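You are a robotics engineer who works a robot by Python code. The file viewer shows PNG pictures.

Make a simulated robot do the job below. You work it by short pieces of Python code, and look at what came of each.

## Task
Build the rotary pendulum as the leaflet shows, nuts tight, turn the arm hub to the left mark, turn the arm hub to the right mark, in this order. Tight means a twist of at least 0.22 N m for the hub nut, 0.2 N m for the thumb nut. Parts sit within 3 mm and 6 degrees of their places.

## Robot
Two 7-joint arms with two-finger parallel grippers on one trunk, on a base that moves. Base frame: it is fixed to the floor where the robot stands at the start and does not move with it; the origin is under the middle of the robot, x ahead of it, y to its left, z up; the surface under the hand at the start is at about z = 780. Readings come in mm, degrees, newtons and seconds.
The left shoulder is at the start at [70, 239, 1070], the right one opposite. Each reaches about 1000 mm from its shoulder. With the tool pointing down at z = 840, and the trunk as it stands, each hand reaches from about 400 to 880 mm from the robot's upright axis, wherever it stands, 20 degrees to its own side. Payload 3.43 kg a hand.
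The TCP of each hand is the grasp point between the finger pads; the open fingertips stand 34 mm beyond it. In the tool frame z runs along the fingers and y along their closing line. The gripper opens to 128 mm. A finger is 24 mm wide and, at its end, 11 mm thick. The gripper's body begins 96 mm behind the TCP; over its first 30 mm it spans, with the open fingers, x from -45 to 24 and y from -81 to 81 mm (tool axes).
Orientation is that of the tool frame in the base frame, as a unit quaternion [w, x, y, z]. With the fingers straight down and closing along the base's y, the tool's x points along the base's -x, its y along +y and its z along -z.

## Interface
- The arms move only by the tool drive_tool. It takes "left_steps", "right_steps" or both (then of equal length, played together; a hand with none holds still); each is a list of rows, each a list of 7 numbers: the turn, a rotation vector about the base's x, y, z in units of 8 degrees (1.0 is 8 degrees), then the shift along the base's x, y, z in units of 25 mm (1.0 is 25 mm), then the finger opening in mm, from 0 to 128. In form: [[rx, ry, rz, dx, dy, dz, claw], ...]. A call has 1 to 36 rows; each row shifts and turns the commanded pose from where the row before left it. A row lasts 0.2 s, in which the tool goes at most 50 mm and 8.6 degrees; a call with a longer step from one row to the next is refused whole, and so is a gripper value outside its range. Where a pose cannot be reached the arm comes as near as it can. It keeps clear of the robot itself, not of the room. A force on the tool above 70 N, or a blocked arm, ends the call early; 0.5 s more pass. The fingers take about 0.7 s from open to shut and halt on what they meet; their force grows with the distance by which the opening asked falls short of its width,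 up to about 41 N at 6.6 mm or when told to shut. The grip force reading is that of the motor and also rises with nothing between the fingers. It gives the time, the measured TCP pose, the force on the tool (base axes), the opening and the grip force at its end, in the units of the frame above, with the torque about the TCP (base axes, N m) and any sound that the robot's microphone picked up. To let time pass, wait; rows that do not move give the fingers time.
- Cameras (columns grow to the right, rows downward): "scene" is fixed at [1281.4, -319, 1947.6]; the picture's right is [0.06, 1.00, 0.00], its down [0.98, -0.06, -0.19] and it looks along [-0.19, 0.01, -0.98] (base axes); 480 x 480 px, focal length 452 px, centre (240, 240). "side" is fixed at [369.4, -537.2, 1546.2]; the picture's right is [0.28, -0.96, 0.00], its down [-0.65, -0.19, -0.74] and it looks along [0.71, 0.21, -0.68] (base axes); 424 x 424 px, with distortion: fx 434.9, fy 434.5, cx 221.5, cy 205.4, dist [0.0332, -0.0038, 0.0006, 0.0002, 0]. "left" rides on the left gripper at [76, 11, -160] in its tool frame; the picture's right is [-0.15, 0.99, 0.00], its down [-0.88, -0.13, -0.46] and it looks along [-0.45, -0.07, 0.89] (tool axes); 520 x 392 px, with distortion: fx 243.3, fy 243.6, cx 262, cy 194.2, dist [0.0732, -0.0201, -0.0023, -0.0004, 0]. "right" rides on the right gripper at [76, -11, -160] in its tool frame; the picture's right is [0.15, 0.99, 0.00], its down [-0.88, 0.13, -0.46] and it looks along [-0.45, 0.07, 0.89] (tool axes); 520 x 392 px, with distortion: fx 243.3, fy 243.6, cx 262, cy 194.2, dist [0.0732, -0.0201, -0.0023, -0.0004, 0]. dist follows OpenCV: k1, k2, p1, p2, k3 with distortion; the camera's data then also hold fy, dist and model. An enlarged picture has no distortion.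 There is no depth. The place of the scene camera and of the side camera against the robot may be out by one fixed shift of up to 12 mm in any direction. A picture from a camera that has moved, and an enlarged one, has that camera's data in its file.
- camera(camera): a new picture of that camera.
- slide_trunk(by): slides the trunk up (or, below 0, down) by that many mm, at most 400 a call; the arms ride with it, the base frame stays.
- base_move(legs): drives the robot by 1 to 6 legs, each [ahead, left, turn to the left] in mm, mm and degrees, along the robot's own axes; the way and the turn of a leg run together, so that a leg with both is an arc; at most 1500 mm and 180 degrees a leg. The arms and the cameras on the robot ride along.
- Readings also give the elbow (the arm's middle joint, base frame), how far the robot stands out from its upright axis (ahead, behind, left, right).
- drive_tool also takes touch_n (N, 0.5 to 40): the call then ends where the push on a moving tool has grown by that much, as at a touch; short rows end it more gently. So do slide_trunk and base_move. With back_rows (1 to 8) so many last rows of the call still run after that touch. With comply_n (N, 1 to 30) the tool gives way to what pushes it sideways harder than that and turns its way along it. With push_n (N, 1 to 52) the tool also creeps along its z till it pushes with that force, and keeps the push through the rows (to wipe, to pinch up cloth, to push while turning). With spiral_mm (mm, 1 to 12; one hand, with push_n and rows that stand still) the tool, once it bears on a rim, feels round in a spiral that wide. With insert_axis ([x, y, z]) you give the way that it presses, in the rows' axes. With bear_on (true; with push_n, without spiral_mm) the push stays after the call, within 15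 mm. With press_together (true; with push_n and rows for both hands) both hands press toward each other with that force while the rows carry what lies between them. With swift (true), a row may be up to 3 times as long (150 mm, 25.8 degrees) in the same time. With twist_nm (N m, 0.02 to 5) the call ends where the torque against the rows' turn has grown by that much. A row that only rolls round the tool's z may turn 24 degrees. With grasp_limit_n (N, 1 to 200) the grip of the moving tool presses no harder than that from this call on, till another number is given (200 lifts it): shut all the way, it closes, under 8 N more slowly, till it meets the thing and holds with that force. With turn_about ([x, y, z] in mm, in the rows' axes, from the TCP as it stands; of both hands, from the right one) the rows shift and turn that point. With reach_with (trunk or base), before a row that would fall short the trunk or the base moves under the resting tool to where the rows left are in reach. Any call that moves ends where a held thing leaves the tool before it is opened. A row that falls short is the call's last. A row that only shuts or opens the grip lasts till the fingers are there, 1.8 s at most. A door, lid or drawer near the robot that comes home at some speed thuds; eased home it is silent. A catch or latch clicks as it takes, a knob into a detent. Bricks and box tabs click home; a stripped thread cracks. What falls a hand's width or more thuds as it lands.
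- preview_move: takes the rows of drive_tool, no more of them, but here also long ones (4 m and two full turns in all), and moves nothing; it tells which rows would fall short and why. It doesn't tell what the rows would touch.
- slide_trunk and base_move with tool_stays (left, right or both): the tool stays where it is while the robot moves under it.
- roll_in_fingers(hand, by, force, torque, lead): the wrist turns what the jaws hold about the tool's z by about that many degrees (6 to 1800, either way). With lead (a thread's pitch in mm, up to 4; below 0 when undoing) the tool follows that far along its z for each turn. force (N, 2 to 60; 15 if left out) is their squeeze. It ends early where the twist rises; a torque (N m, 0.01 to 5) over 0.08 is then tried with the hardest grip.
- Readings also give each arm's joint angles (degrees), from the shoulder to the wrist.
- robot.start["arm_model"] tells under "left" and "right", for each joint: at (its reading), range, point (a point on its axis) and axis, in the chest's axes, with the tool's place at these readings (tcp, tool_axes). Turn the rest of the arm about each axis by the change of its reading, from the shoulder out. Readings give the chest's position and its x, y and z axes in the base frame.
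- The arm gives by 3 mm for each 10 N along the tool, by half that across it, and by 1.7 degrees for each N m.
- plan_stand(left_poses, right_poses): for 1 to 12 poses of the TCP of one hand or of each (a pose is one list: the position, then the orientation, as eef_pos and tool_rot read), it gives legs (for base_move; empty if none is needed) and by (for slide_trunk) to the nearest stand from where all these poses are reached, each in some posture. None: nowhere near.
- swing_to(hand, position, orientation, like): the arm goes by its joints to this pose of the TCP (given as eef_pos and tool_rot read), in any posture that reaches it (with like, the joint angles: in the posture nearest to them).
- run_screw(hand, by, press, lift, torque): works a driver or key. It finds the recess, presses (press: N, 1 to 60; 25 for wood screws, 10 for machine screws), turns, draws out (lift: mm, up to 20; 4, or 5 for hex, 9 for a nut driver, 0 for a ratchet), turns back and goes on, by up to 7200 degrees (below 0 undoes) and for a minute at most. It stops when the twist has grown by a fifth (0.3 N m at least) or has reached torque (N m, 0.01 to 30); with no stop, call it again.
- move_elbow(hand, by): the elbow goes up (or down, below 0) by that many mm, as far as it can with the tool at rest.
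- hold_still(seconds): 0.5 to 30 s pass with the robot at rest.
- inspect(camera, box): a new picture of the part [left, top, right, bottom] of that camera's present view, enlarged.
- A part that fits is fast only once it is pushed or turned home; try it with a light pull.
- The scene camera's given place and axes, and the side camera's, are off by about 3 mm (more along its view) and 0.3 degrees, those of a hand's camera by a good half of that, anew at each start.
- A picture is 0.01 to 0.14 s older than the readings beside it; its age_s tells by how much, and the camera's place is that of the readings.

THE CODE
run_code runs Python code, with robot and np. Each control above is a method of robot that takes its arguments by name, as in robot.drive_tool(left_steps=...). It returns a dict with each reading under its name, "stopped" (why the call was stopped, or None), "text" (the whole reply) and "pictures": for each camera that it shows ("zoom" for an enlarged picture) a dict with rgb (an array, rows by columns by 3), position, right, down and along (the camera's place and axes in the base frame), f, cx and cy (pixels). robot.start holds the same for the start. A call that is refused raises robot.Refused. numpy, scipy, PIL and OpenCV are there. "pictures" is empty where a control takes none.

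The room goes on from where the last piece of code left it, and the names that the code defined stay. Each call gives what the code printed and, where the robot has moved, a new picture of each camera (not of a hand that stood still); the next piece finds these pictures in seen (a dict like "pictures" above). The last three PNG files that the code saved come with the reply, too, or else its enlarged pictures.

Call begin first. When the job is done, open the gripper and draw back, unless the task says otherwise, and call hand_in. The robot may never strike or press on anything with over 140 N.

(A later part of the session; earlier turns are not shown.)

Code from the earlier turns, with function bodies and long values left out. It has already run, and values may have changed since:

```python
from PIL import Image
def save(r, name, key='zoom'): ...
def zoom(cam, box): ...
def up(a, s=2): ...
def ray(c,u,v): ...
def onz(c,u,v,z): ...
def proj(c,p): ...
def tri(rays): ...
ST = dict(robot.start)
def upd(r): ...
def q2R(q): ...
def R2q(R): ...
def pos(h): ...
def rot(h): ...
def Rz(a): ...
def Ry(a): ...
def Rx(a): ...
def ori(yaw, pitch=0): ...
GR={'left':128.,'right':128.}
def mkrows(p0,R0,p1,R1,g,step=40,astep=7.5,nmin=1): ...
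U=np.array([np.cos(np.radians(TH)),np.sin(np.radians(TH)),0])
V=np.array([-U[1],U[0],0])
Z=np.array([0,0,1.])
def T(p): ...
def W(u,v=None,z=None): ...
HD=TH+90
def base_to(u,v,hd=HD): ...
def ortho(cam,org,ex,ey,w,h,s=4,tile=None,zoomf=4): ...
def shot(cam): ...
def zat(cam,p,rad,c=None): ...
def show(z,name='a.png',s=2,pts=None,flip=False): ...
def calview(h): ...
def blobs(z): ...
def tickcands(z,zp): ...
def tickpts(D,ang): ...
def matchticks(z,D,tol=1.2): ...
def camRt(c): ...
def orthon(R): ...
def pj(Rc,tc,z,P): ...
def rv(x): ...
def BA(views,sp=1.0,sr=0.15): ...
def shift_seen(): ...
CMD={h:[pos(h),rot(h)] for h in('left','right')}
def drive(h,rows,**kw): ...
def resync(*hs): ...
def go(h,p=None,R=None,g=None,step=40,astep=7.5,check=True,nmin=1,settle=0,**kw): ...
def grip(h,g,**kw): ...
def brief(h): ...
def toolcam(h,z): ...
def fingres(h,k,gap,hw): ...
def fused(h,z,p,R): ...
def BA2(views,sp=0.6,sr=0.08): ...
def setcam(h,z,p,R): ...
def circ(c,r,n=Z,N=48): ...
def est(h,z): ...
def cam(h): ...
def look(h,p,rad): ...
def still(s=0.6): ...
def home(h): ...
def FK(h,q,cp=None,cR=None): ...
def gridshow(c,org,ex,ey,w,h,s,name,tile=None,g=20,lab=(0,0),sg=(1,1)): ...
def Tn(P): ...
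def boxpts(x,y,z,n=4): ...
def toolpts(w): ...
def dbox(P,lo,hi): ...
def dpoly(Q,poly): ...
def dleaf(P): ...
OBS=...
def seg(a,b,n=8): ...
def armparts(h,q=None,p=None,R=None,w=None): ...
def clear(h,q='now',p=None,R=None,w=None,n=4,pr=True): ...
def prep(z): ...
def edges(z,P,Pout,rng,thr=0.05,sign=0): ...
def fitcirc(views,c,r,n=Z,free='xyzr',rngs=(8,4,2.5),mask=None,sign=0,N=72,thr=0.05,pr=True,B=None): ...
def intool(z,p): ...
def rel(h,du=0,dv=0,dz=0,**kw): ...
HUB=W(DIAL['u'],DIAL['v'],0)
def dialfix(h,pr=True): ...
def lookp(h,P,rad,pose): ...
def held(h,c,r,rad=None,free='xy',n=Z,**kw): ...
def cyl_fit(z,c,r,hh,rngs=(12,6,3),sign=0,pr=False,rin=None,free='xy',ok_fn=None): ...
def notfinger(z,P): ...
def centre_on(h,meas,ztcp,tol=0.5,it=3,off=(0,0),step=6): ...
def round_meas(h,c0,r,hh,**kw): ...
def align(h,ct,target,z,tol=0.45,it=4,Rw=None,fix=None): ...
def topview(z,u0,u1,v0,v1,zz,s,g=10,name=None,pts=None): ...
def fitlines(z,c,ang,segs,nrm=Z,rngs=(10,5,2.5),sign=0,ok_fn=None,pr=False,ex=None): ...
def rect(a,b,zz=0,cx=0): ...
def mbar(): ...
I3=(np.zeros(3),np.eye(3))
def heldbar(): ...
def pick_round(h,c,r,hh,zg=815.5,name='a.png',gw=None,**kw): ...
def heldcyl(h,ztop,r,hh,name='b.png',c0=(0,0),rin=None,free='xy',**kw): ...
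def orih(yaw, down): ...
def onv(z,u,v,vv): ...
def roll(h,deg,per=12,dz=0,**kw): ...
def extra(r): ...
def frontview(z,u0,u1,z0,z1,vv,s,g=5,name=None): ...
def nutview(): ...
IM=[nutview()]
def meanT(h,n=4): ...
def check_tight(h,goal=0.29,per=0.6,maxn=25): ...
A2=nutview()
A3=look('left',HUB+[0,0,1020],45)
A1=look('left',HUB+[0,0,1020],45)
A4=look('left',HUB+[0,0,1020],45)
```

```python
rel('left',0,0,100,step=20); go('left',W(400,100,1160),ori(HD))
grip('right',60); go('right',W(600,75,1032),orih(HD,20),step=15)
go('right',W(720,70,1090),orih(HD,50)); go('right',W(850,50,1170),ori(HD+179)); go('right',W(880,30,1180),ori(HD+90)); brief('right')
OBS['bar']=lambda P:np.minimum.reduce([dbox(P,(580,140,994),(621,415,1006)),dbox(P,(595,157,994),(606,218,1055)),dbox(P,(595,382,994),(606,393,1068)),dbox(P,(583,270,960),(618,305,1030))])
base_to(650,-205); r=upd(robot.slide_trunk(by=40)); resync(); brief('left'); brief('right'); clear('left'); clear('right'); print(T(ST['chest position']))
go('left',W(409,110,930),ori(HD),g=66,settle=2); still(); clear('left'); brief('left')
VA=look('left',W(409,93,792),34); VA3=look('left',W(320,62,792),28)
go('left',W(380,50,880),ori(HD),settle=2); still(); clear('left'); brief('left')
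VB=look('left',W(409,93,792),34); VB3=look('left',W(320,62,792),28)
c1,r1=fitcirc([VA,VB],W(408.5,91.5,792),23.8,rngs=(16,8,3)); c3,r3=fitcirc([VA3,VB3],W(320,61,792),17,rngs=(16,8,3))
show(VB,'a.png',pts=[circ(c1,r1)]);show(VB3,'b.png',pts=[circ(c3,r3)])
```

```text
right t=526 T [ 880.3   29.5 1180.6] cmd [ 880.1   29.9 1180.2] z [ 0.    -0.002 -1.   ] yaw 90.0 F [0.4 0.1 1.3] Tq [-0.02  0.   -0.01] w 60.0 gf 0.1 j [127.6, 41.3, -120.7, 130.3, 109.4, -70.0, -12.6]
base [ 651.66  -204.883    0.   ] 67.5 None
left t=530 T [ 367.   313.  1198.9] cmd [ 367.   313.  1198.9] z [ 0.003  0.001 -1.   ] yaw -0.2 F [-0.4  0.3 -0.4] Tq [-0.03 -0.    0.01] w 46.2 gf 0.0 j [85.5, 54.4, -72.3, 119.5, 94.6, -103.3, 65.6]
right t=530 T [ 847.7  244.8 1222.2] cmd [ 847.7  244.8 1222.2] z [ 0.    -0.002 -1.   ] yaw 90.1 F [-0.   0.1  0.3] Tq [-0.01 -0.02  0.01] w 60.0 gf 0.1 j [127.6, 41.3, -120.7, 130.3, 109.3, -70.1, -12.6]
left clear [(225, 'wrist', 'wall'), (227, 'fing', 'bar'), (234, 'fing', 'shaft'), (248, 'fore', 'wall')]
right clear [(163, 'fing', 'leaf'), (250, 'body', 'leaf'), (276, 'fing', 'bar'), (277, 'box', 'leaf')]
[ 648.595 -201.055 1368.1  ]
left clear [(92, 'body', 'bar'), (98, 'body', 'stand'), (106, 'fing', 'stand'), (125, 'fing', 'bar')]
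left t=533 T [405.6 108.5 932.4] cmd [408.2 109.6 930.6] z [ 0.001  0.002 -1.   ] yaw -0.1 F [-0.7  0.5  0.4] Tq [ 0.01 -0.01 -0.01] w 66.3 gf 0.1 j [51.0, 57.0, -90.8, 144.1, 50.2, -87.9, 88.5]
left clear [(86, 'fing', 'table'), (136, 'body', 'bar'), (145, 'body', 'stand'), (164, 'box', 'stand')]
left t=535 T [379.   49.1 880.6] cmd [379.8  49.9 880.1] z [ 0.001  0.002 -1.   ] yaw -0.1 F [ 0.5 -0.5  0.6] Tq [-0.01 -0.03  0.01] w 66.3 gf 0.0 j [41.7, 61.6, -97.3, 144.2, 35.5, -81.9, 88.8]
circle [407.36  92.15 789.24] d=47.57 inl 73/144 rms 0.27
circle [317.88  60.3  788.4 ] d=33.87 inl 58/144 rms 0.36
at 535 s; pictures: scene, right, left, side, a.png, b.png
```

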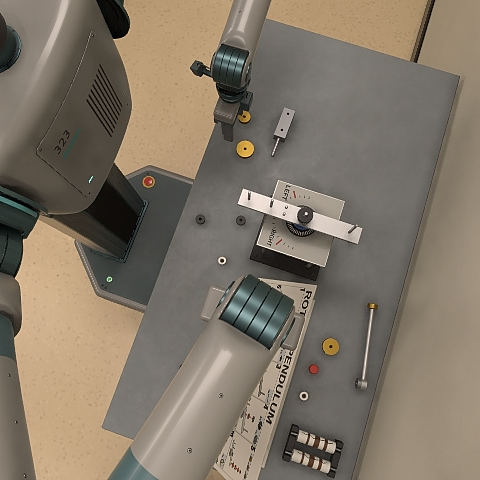

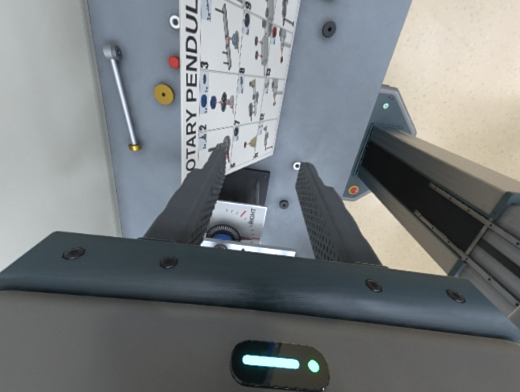

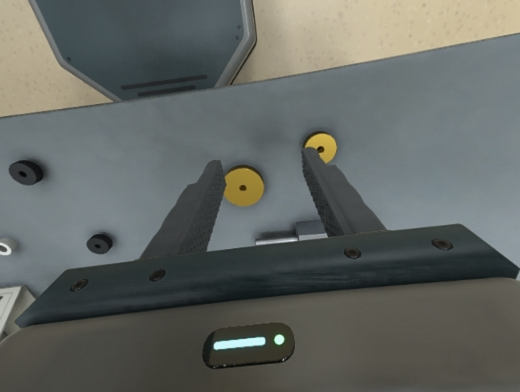

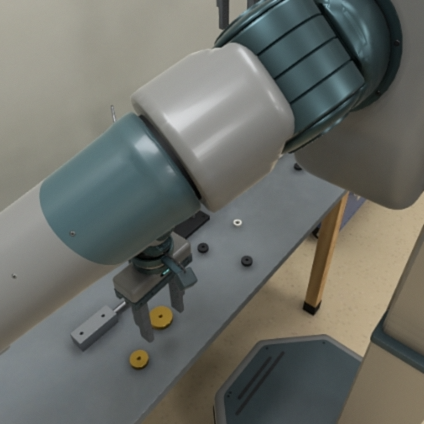

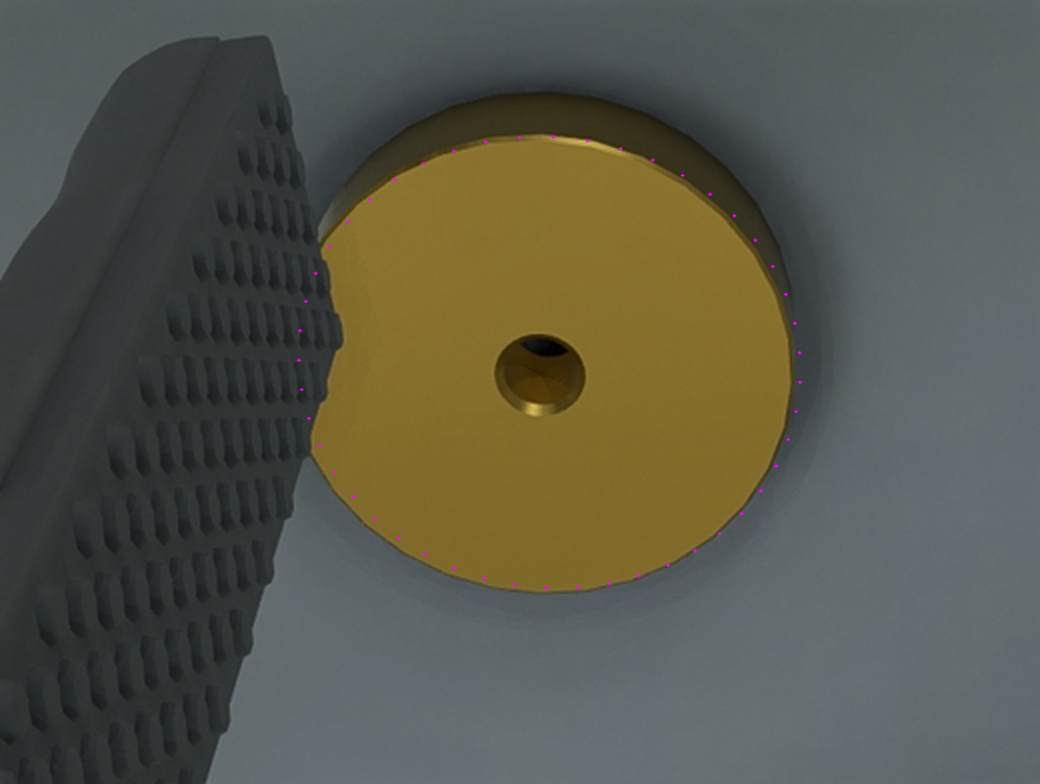

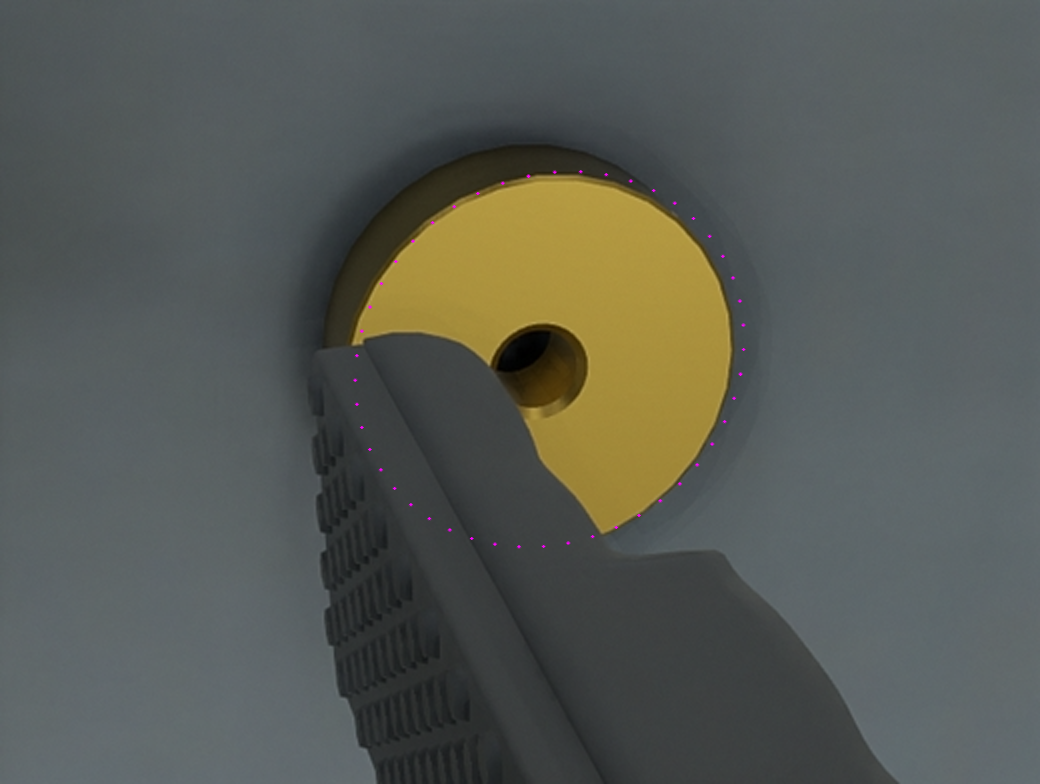

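```python
z,c=pick_round('left',W(407.4,92,790.6),23.8,10.6,zg=816)
zt=intool(z,c)[2]
grip('left',0); still(); brief('left'); rel('left',0,0,30,step=8); still()
cw=heldcyl('left',zt,23.8,10.6,rin=4.3)
go('left',W(400,200,950)); go('left',W(420,330,1140)); 
go('left',W(560,390,1140),ori(HD-70),settle=2); still(); brief('left'); clear('left')
show(cam('left'),'c.png')
```

```text
part in tool [-0.04  1.03 59.66] T [407.4  91.3 790.6] tcp z 850.3
  part in tool [ 0.33 -0.12 35.25] T [408.2  91.  790.6] tcp z 825.9
  part in tool [ 0.32 -0.13 35.25] T [408.2  91.  790.6] tcp z 825.9
  part in tool [ 0.98 -0.25 24.64] T [407.6  91.  790.6] tcp z 815.2
  part in tool [-0.15  0.21 25.03] T [407.6  91.6 790.6] tcp z 815.6
left clear [(21, 'fing', 'table'), (95, 'body', 'stand'), (99, 'body', 'bar'), (113, 'box', 'stand'), (116, 'body', 'table')]
left t=544 T [407.6  91.7 816.2] cmd [407.7  91.1 816.1] z [ 0.001 -0.003 -1.   ] yaw -0.2 F [-0.3 -0.3 -0.7] Tq [ 0.04 -0.02  0.02] w 46.3 gf 41.1 j [40.9, 53.6, -97.2, 131.1, 35.9, -77.2, 86.4]
held [-0.05  0.08 25.03] inl 37 d 47.60
  hole [-0.51  0.04 25.03] d 8.55
left t=552 T [ 559.6  390.7 1139.3] cmd [ 559.8  390.2 1139.8] z [ 0.002  0.001 -1.   ] yaw -69.8 F [-0.3 -0.3 -2.1] Tq [-0.01  0.02  0.04] w 46.3 gf 41.1 j [84.1, 27.1, -79.7, 101.7, 86.1, -98.3, 4.5]
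left clear [(59, 'fing', 'bar'), (118, 'fing', 'shaft'), (131, 'body', 'wall'), (147, 'wrist', 'wall')]
at 552 s; pictures: scene, left, side, a.png, b.png, c.png
```

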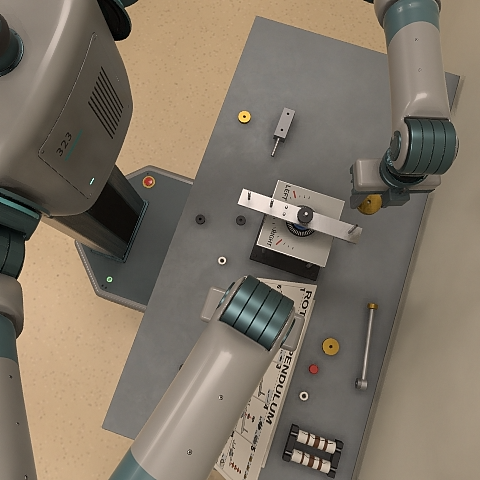

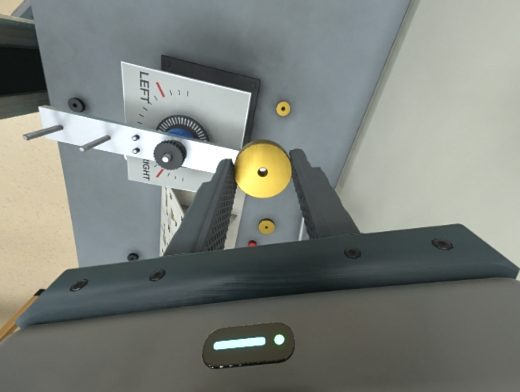

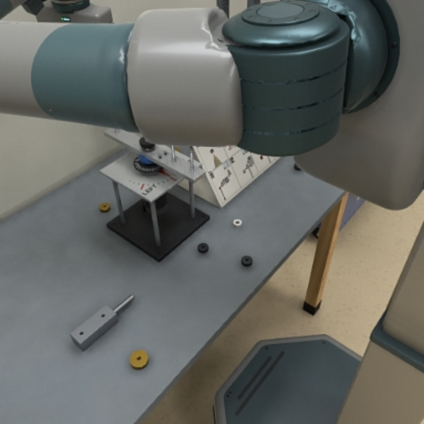

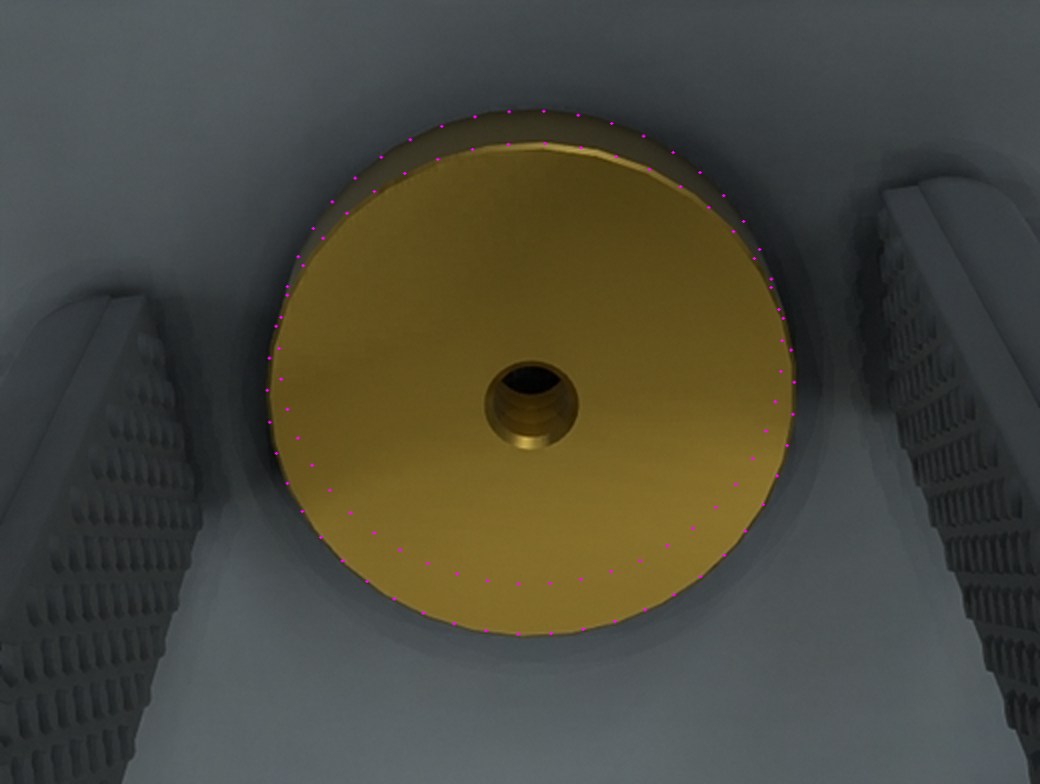

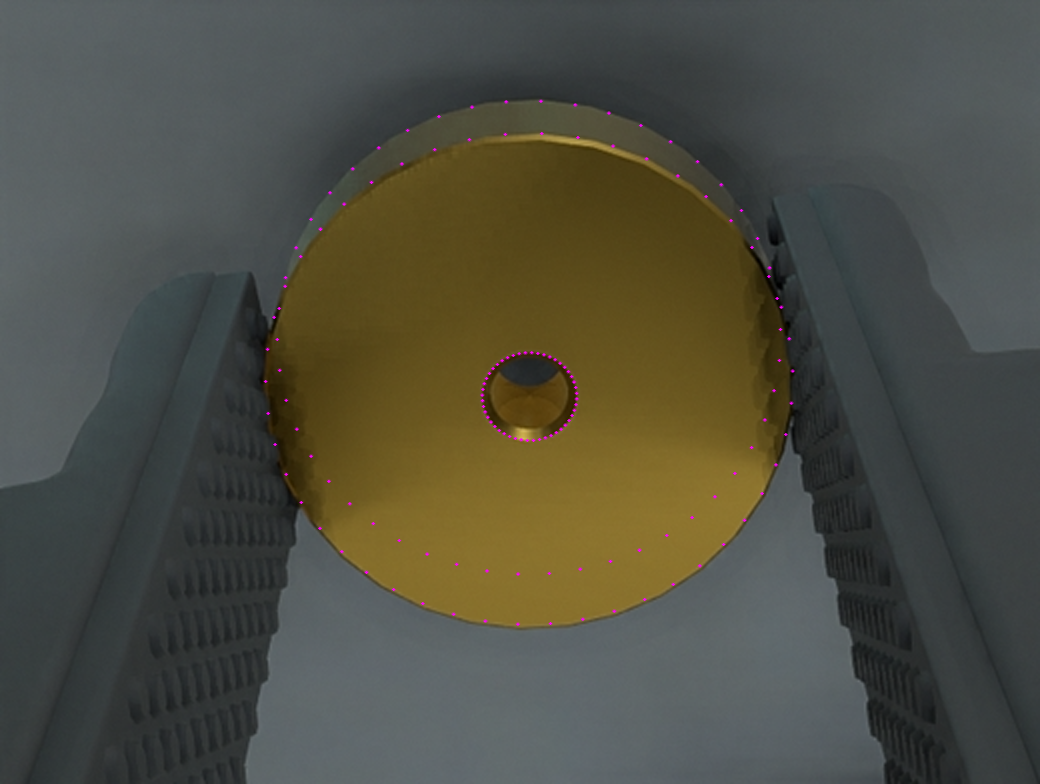

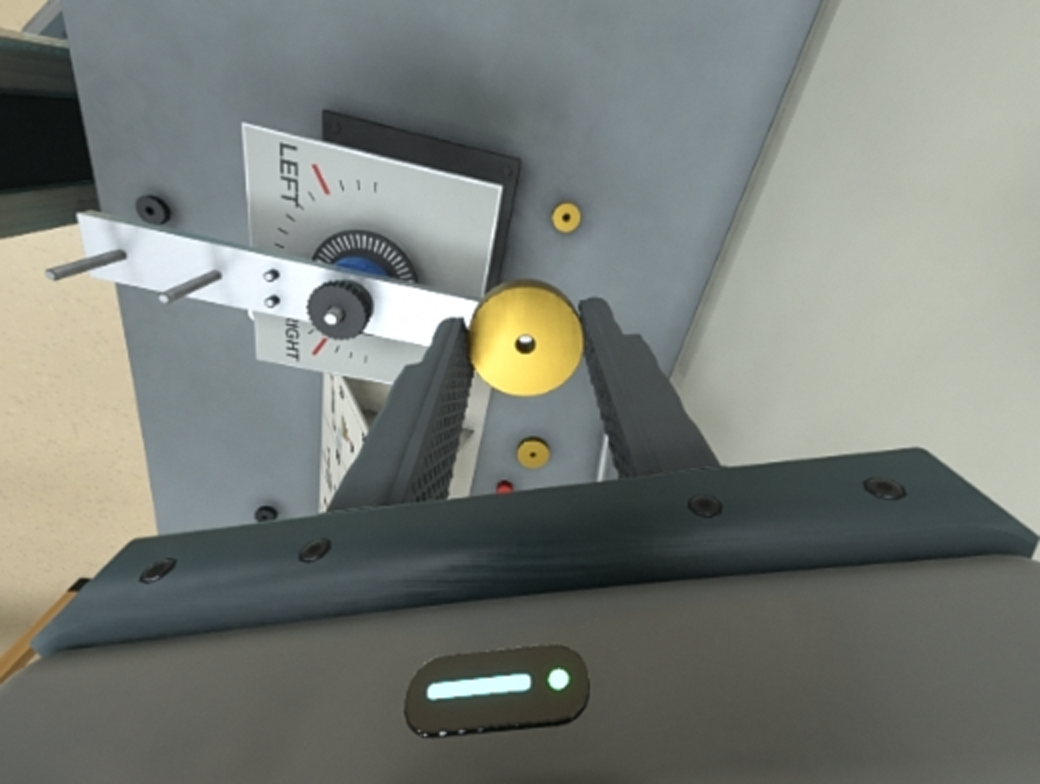

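```python
TS=W(601.5,387.7,1067)
VS=[]
for (u,v,zz,yaw) in[(650,400,1120,-70),(605,440,1120,0),(535,395,1150,-70)]:
    go('left',W(u,v,zz),ori(HD+yaw),settle=2,step=20); still(); pose=dialfix('left'); VS.append(lookp('left',TS,12,pose))
Image.fromarray(np.hstack([v['rgb'] for v in VS])).save('a.png')
ts,rs=fitcirc(VS[:2],TS,2.2,rngs=(12,6,3),N=36)
show(VS[0],'b.png',pts=[circ(ts,rs,N=16)]); show(VS[1],'c.png',pts=[circ(ts,rs,N=16)])
```

```text
dialfix 8 [ 0.51 -0.16 -0.66 -0.02 -0.03  0.02] rms 0.85
few ticks 0
dialfix 10 [ 1.23 -0.01 -0.29  0.07  0.03 -0.01] rms 1.27
circle [ 600.78  387.46 1079.04] d=4.61 inl 36/72 rms 0.42
at 561 s; pictures: scene, left, side, a.png, b.png, c.png
```

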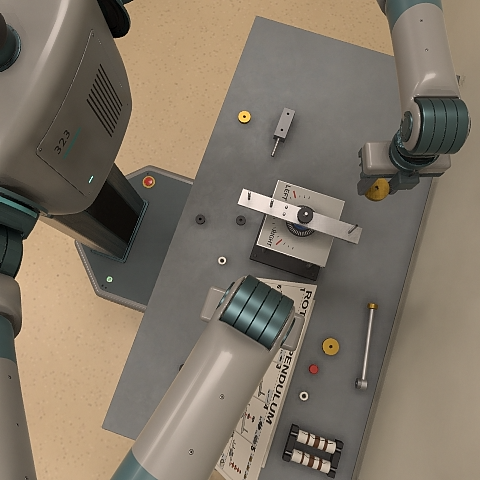

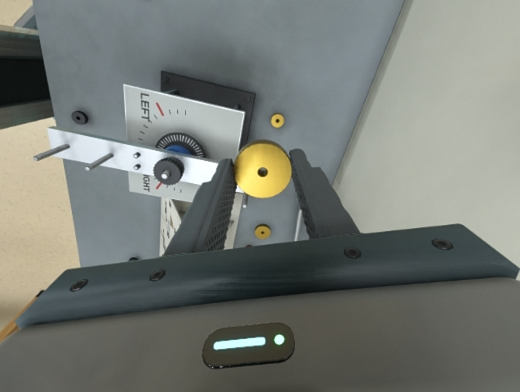

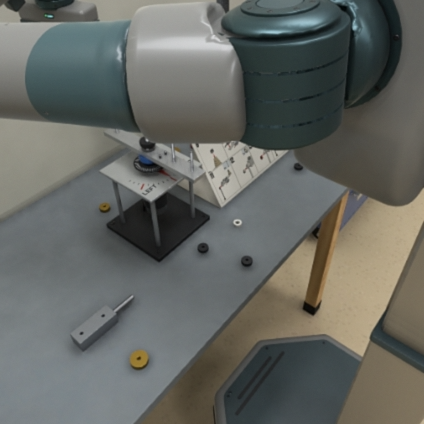

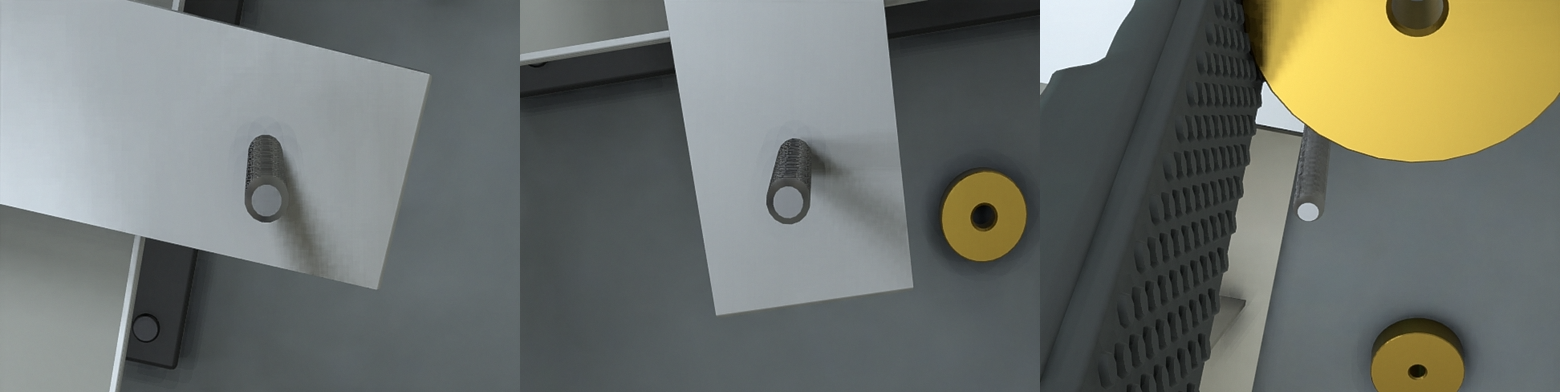

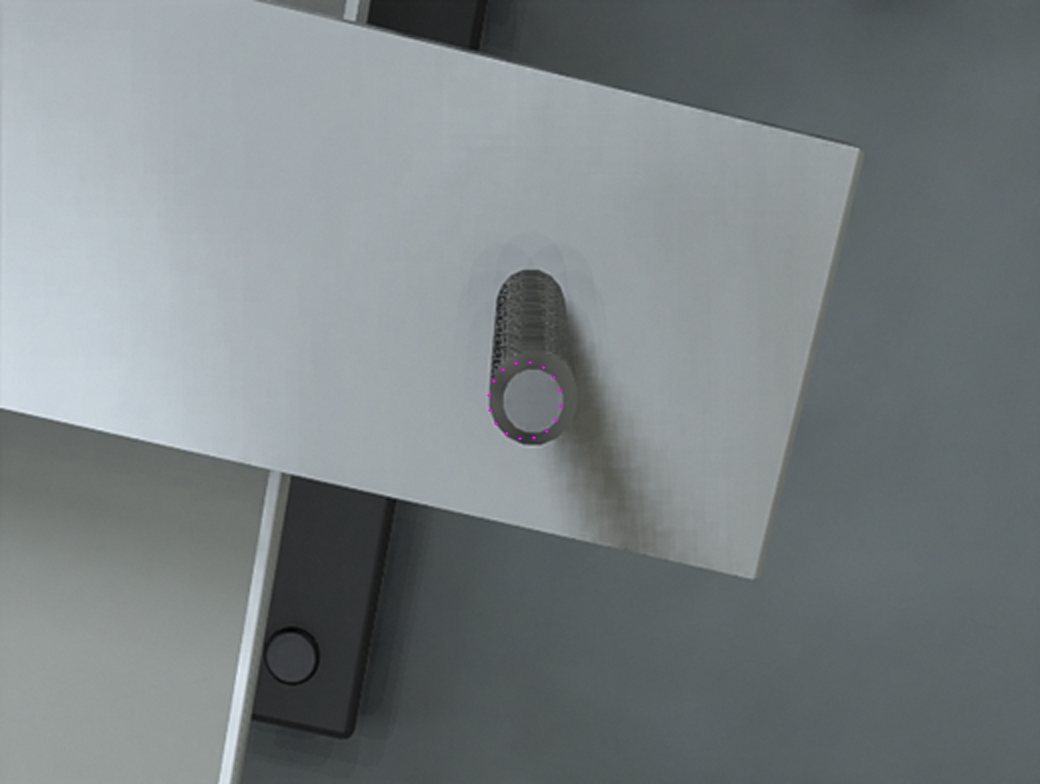

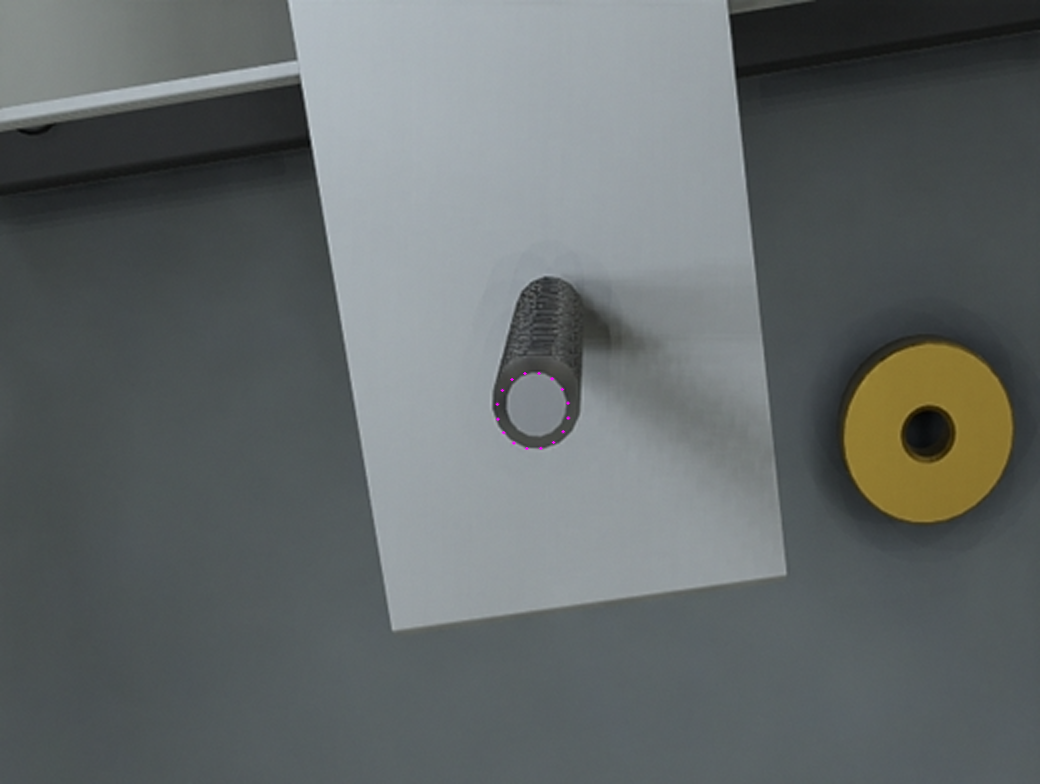

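```python
uvs=[(533/2,400/2),(536/2,405/2),(268.3,211.3)]
pt,e=tri([ray(v,*q) for v,q in zip(VS,uvs)]); print(T(pt),e)
for v,q in zip(VS,uvs): print(T(onz(v,*q,1067)))
TS=(onz(VS[0],*uvs[0],1067)*2+onz(VS[2],*uvs[2],1067)+onz(VS[1],*uvs[1],1067))/4; print(T(TS))
cw=np.array([-0.3,0.05,25.0])
go('left',[TS[0],TS[1],1116],ori(HD-70),step=15,settle=2); still()
p,R=align('left',cw,TS,1106,tol=0.45)
show(lookp('left',np.array([0,0,30.]),20,I3),'a.png')
```

```text
[ 601.137  388.073 1071.427] [0.36736836226435443, 0.3510102215568348, 0.07499854692050242]
[ 602.008  388.246 1067.   ]
[ 600.974  388.421 1067.   ]
[ 603.688  388.306 1067.   ]
[ 602.17   388.305 1067.   ]
  err [-0.96 -0.88] z 1114.5
  err [ 0.27 -0.43] z 1106.8
  err [-0.    0.23] z 1106.6
at 567 s; pictures: scene, left, side, a.png
```

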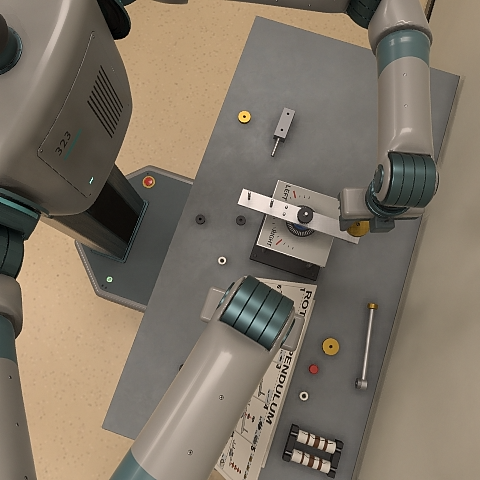

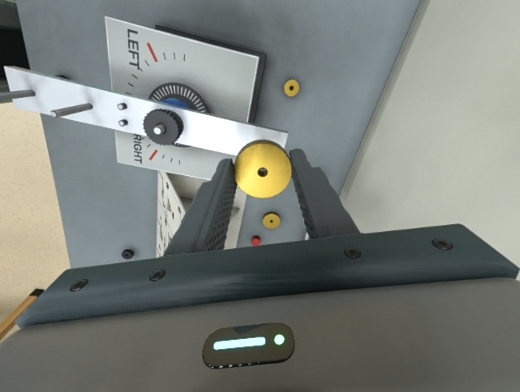

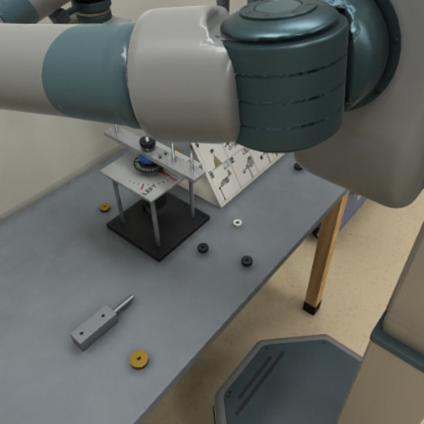

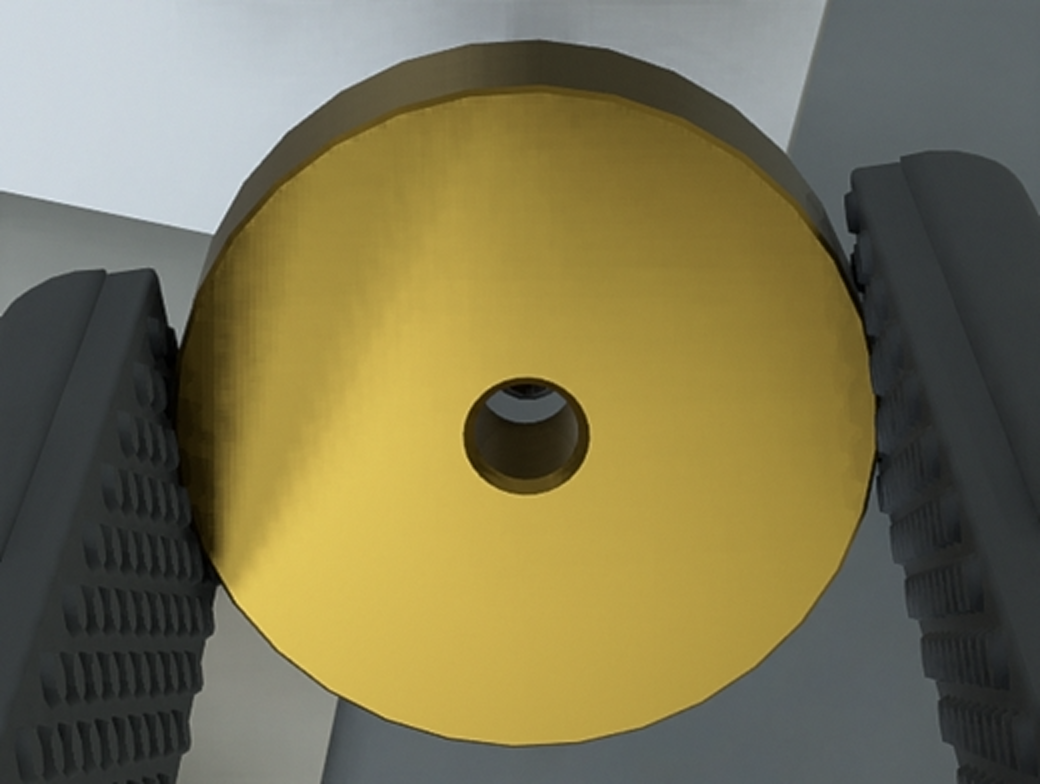

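```python
def slide_down(h,ct,target,zseat,stage=20,touch=7,fix=None,tries=8):
    """lower TCP to zseat, re-aligning between stages; ends at a touch near zseat"""
    for i in range(tries):
        z0=CMD[h][0][2]; last=z0-zseat<stage+6
        dz=-(z0-zseat+4) if last else -stage
        go(h,CMD[h][0]+[0,0,dz],step=2,touch_n=touch,check=False); st=ST['stopped']; still(0.5)
        p,R=(fix or dialfix)(h,pr=False); e=np.array(target)-(p+R@ct); e[2]=0; F=np.array(ST[h+'_wrist_force'])
        print('  z %.1f (seat %.1f) err'%(p[2],zseat),np.array([e@U,e@V]).round(2),'F',np.array([F@U,F@V,F[2]]).round(1))
        if st and abs(p[2]-zseat)<2: return True
        if st and p[2]<zseat-2: return False
        if st and i>0 and abs(p[2]-zprev)<1: return False
        zprev=p[2]
        CMD[h][0]=CMD[h][0]+0.6*e
        n=[[0,0,0,*map(float,0.6*e/25),GR[h]]]; p_,R_=CMD[h]; drive(h,n); CMD[h][0]=p_
    return False
ok=slide_down('left',cw,TS,1005+35.6); print(ok); brief('left')
```

```text
z 1085.3 (seat 1040.6) err [0.6  0.58] F [-0.4 -0.8 -1.5]
  z 1066.4 (seat 1040.6) err [-0.36 -0.08] F [-0.7  0.3 -1.3]
  z 1045.8 (seat 1040.6) err [-0.29  0.21] F [-0.2 -0.5 -1.6]
STOPPED: stopped in row 6 (left hand): the force on the tool changed by as much as was asked; the commanded pose now lies on the row's line, as far along as the tool got
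  z 1040.6 (seat 1040.6) err [-0.12 -0.29] F [ 0.  -0.1 -0.3]
True
left t=579 T [ 600.7  388.4 1042.4] cmd [ 600.8  388.6 1042.4] z [ 0.  0. -1.] yaw -69.8 F [ 0.  -0.1 -0.3] Tq [-0.04  0.03  0.  ] w 46.3 gf 41.0 j [76.1, 22.1, -83.9, 97.8, 77.0, -92.3, 5.3]
at 579 s; pictures: scene, left, side, 990_zoom.png, 995_zoom.png, 1000_zoom.png
```

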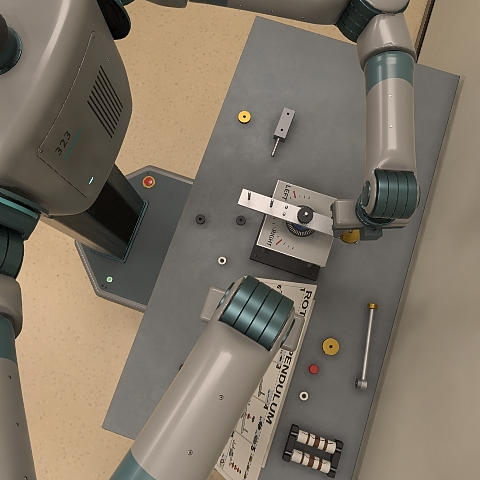

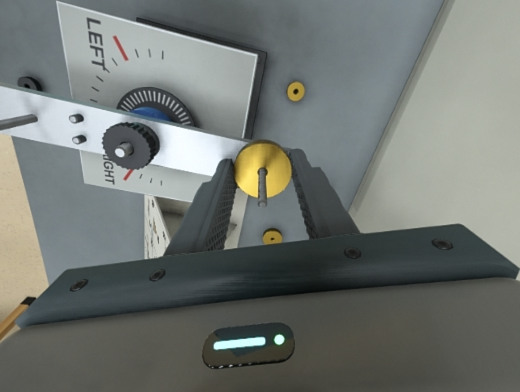

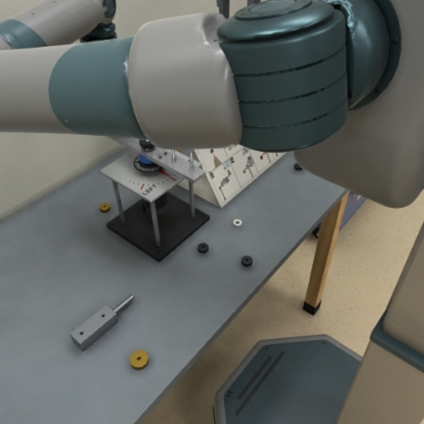

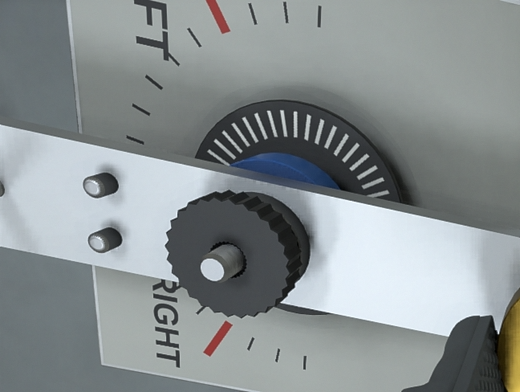

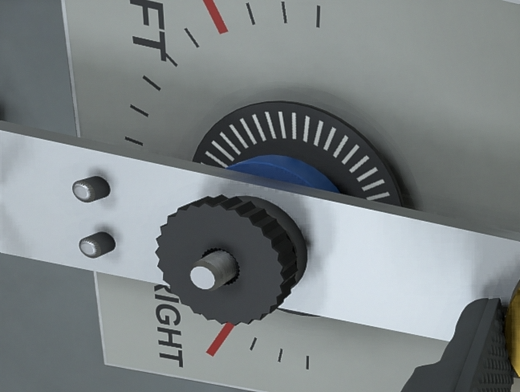

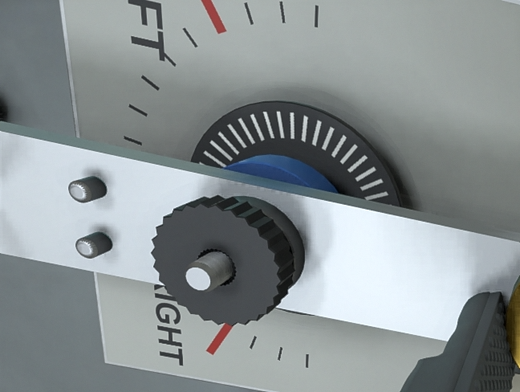

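```python
grip('left',60); rel('left',0,0,95,step=20); go('left',W(350,300,1130),ori(HD-20))
def dleaf(P):
    d=dpoly(P[:,1:],[(198,780),(393,780),(393,784),(382,784),(356,1053),(346,1053)][:3]+[(356,1053),(346,1053)]); du=np.maximum(731-P[:,0],P[:,0]-1160)
    return np.where((d>0)&(du>0),np.hypot(d,du),np.maximum(d,du))
OBS['leaf']=dleaf
go('right',W(832,468,1170),ori(HD+90),g=60); clear('right')
go('right',W(832,468,1020)); clear('right'); print(T(ST['right_elbow']),ST['right_joint angles'])
r=upd(robot.move_elbow(hand='right',by=80)); extra(r); resync('right'); clear('right'); print(T(ST['right_elbow']),ST['right_joint angles'])
go('right',W(832,468,930),ori(HD+90),settle=2); still(); clear('right'); print(T(ST['right_elbow']),ST['right_joint angles'])
VA=look('right',W(832,463,791),32); VCAP=look('right',W(897,438,791),22); VSP=look('right',W(966,434,790),22)
c1,r1,_=cyl_fit(VA,W(832,463,790.6),21,10.6,rngs=(25,10,4),free='xyr',pr=True); show(VA,'a.png',pts=[circ(c1,r1)]); show(VCAP,'b.png'); show(VSP,'c.png')
```

```text
right clear [(58, 'body', 'wall'), (75, 'wrist', 'wall'), (93, 'fore', 'wall'), (94, 'fing', 'wall')]
right clear [(55, 'body', 'leaf'), (56, 'body', 'wall'), (57, 'fing', 'leaf'), (71, 'wrist', 'wall')]
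[1051.012  256.782 1414.4  ] [99.4, 25.1, -124.4, 84.4, 102.8, -61.0, -37.3]
right clear [(54, 'body', 'leaf'), (56, 'body', 'wall'), (57, 'fing', 'leaf'), (73, 'wrist', 'wall')]
[ 991.788  261.227 1483.2  ] [109.1, 15.7, -146.0, 84.3, 122.6, -45.5, -45.2]
right clear [(21, 'body', 'leaf'), (42, 'fing', 'leaf'), (59, 'body', 'wall'), (74, 'wrist', 'wall')]
[1016.437  274.15  1382.9  ] [95.7, 19.6, -135.0, 79.5, 106.5, -49.2, -39.0]
cyl [834.47 460.39 790.6 ] d 38.85 inl 39/67
at 590 s; pictures: scene, right, left, side, a.png, b.png, c.png
```

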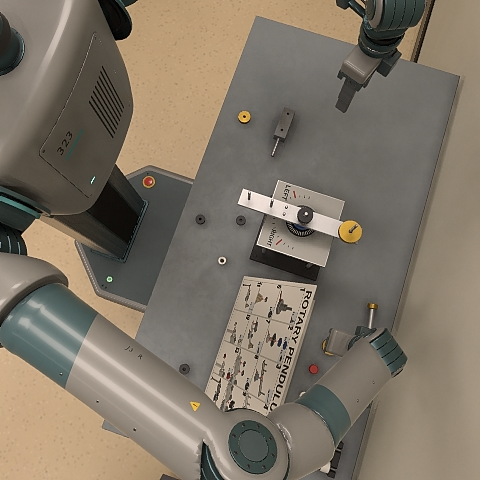

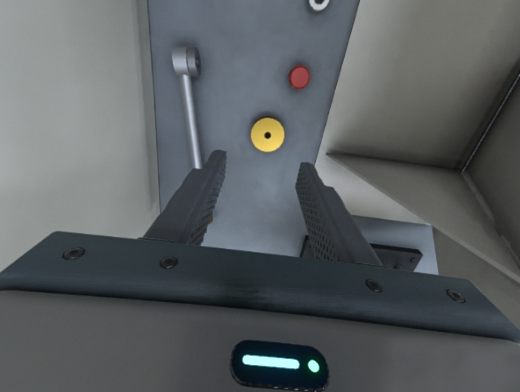

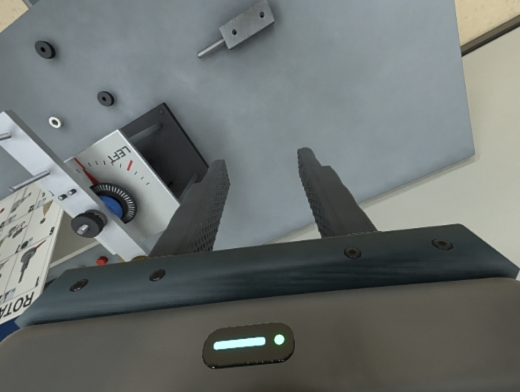

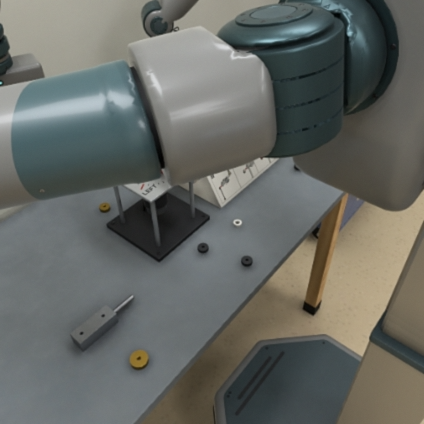

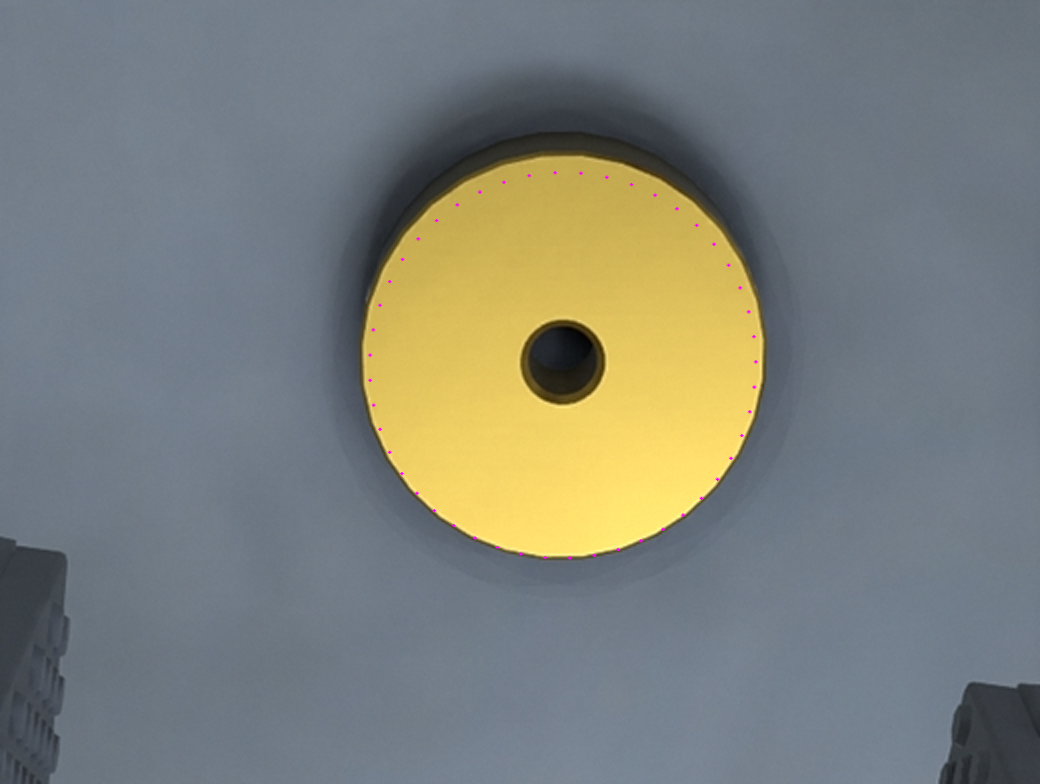

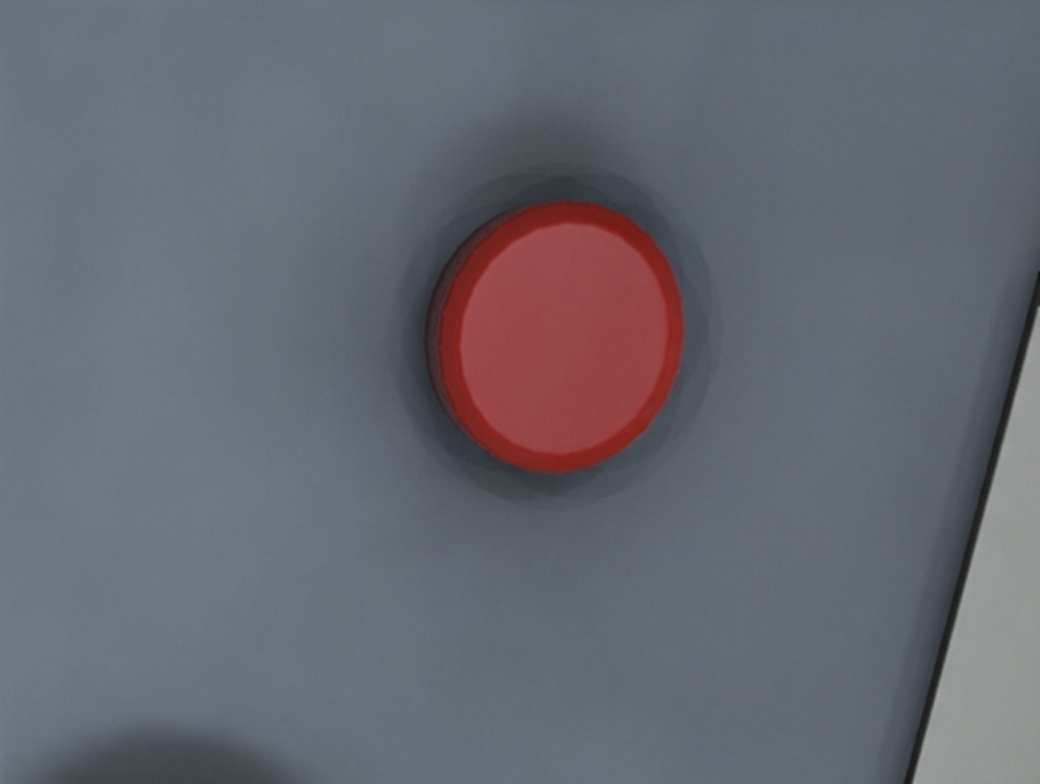

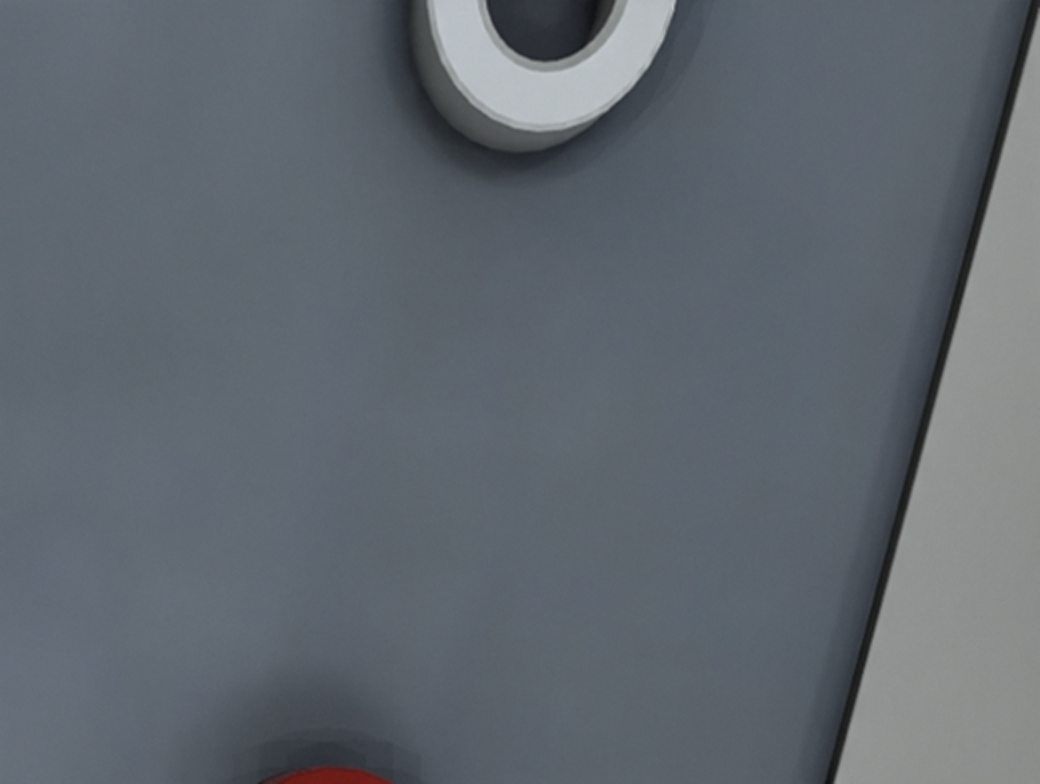

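```python
print(T(onz(VCAP,565/2,338/2,796)))
go('right',W(835,465,930),ori(HD+150),g=58); clear('right')
go('right',W(835.3,460.4,870)); clear('right')
z,c=pick_round('right',W(835.3,460.4,790.6),20.4,10.6,zg=816,gw=58)
zt=intool(z,c)[2]
grip('right',0); still(); brief('right'); rel('right',0,0,30,step=8); still()
cw=heldcyl('right',zt,20.4,10.6,rin=4.3)
go('right',W(835,470,1000)); clear('right'); go('right',W(835,470,1150)); clear('right'); brief('right')
```

```text
[901.529 436.333 796.   ]
right clear [(40, 'body', 'leaf'), (41, 'cam', 'wall'), (55, 'box', 'leaf'), (56, 'fing', 'leaf')]
right clear [(28, 'body', 'leaf'), (43, 'box', 'leaf'), (43, 'fing', 'leaf'), (45, 'cam', 'wall')]
  part in tool [ 0.52  0.24 58.59] T [834.9 460.1 790.6] tcp z 849.2
  part in tool [-0.78 -0.15 35.35] T [835.6 460.5 790.6] tcp z 825.9
  part in tool [-0.78 -0.13 35.35] T [835.6 460.4 790.6] tcp z 825.9
  part in tool [-0.08 -0.06 25.4 ] T [835.4 459.9 790.6] tcp z 816.0
right clear [(19, 'body', 'leaf'), (21, 'fing', 'table'), (22, 'fore', 'leaf'), (29, 'wrist', 'leaf'), (34, 'box', 'leaf')]
right t=600 T [835.4 460.  816.2] cmd [835.3 459.9 816.5] z [ 0.004 -0.002 -1.   ] yaw -210.2 F [-0.1 -1.6 -0.1] Tq [0.01 0.   0.03] w 39.5 gf 41.1 j [77.9, 20.6, -122.1, 68.3, 92.2, -52.2, -99.9]
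held [-0.17  0.05 25.4 ] inl 43 d 40.80
  hole [-0.62  0.15 25.4 ] d 8.54
right clear [(35, 'cam', 'wall'), (59, 'body', 'leaf'), (68, 'wrist', 'wall'), (74, 'body', 'wall')]
right clear [(35, 'cam', 'wall'), (69, 'wrist', 'wall'), (74, 'body', 'wall'), (88, 'fore', 'wall')]
right t=605 T [ 836.6  471.3 1151.8] cmd [ 835.4  470.3 1150.4] z [ 0.004 -0.002 -1.   ] yaw -210.2 F [ 0.   0.2 -0.3] Tq [ 0.   -0.03  0.03] w 39.5 gf 40.3 j [106.8, 28.8, -115.0, 86.4, 106.1, -74.9, -98.0]
at 605 s; pictures: scene, right, side, a.png, b.png
```

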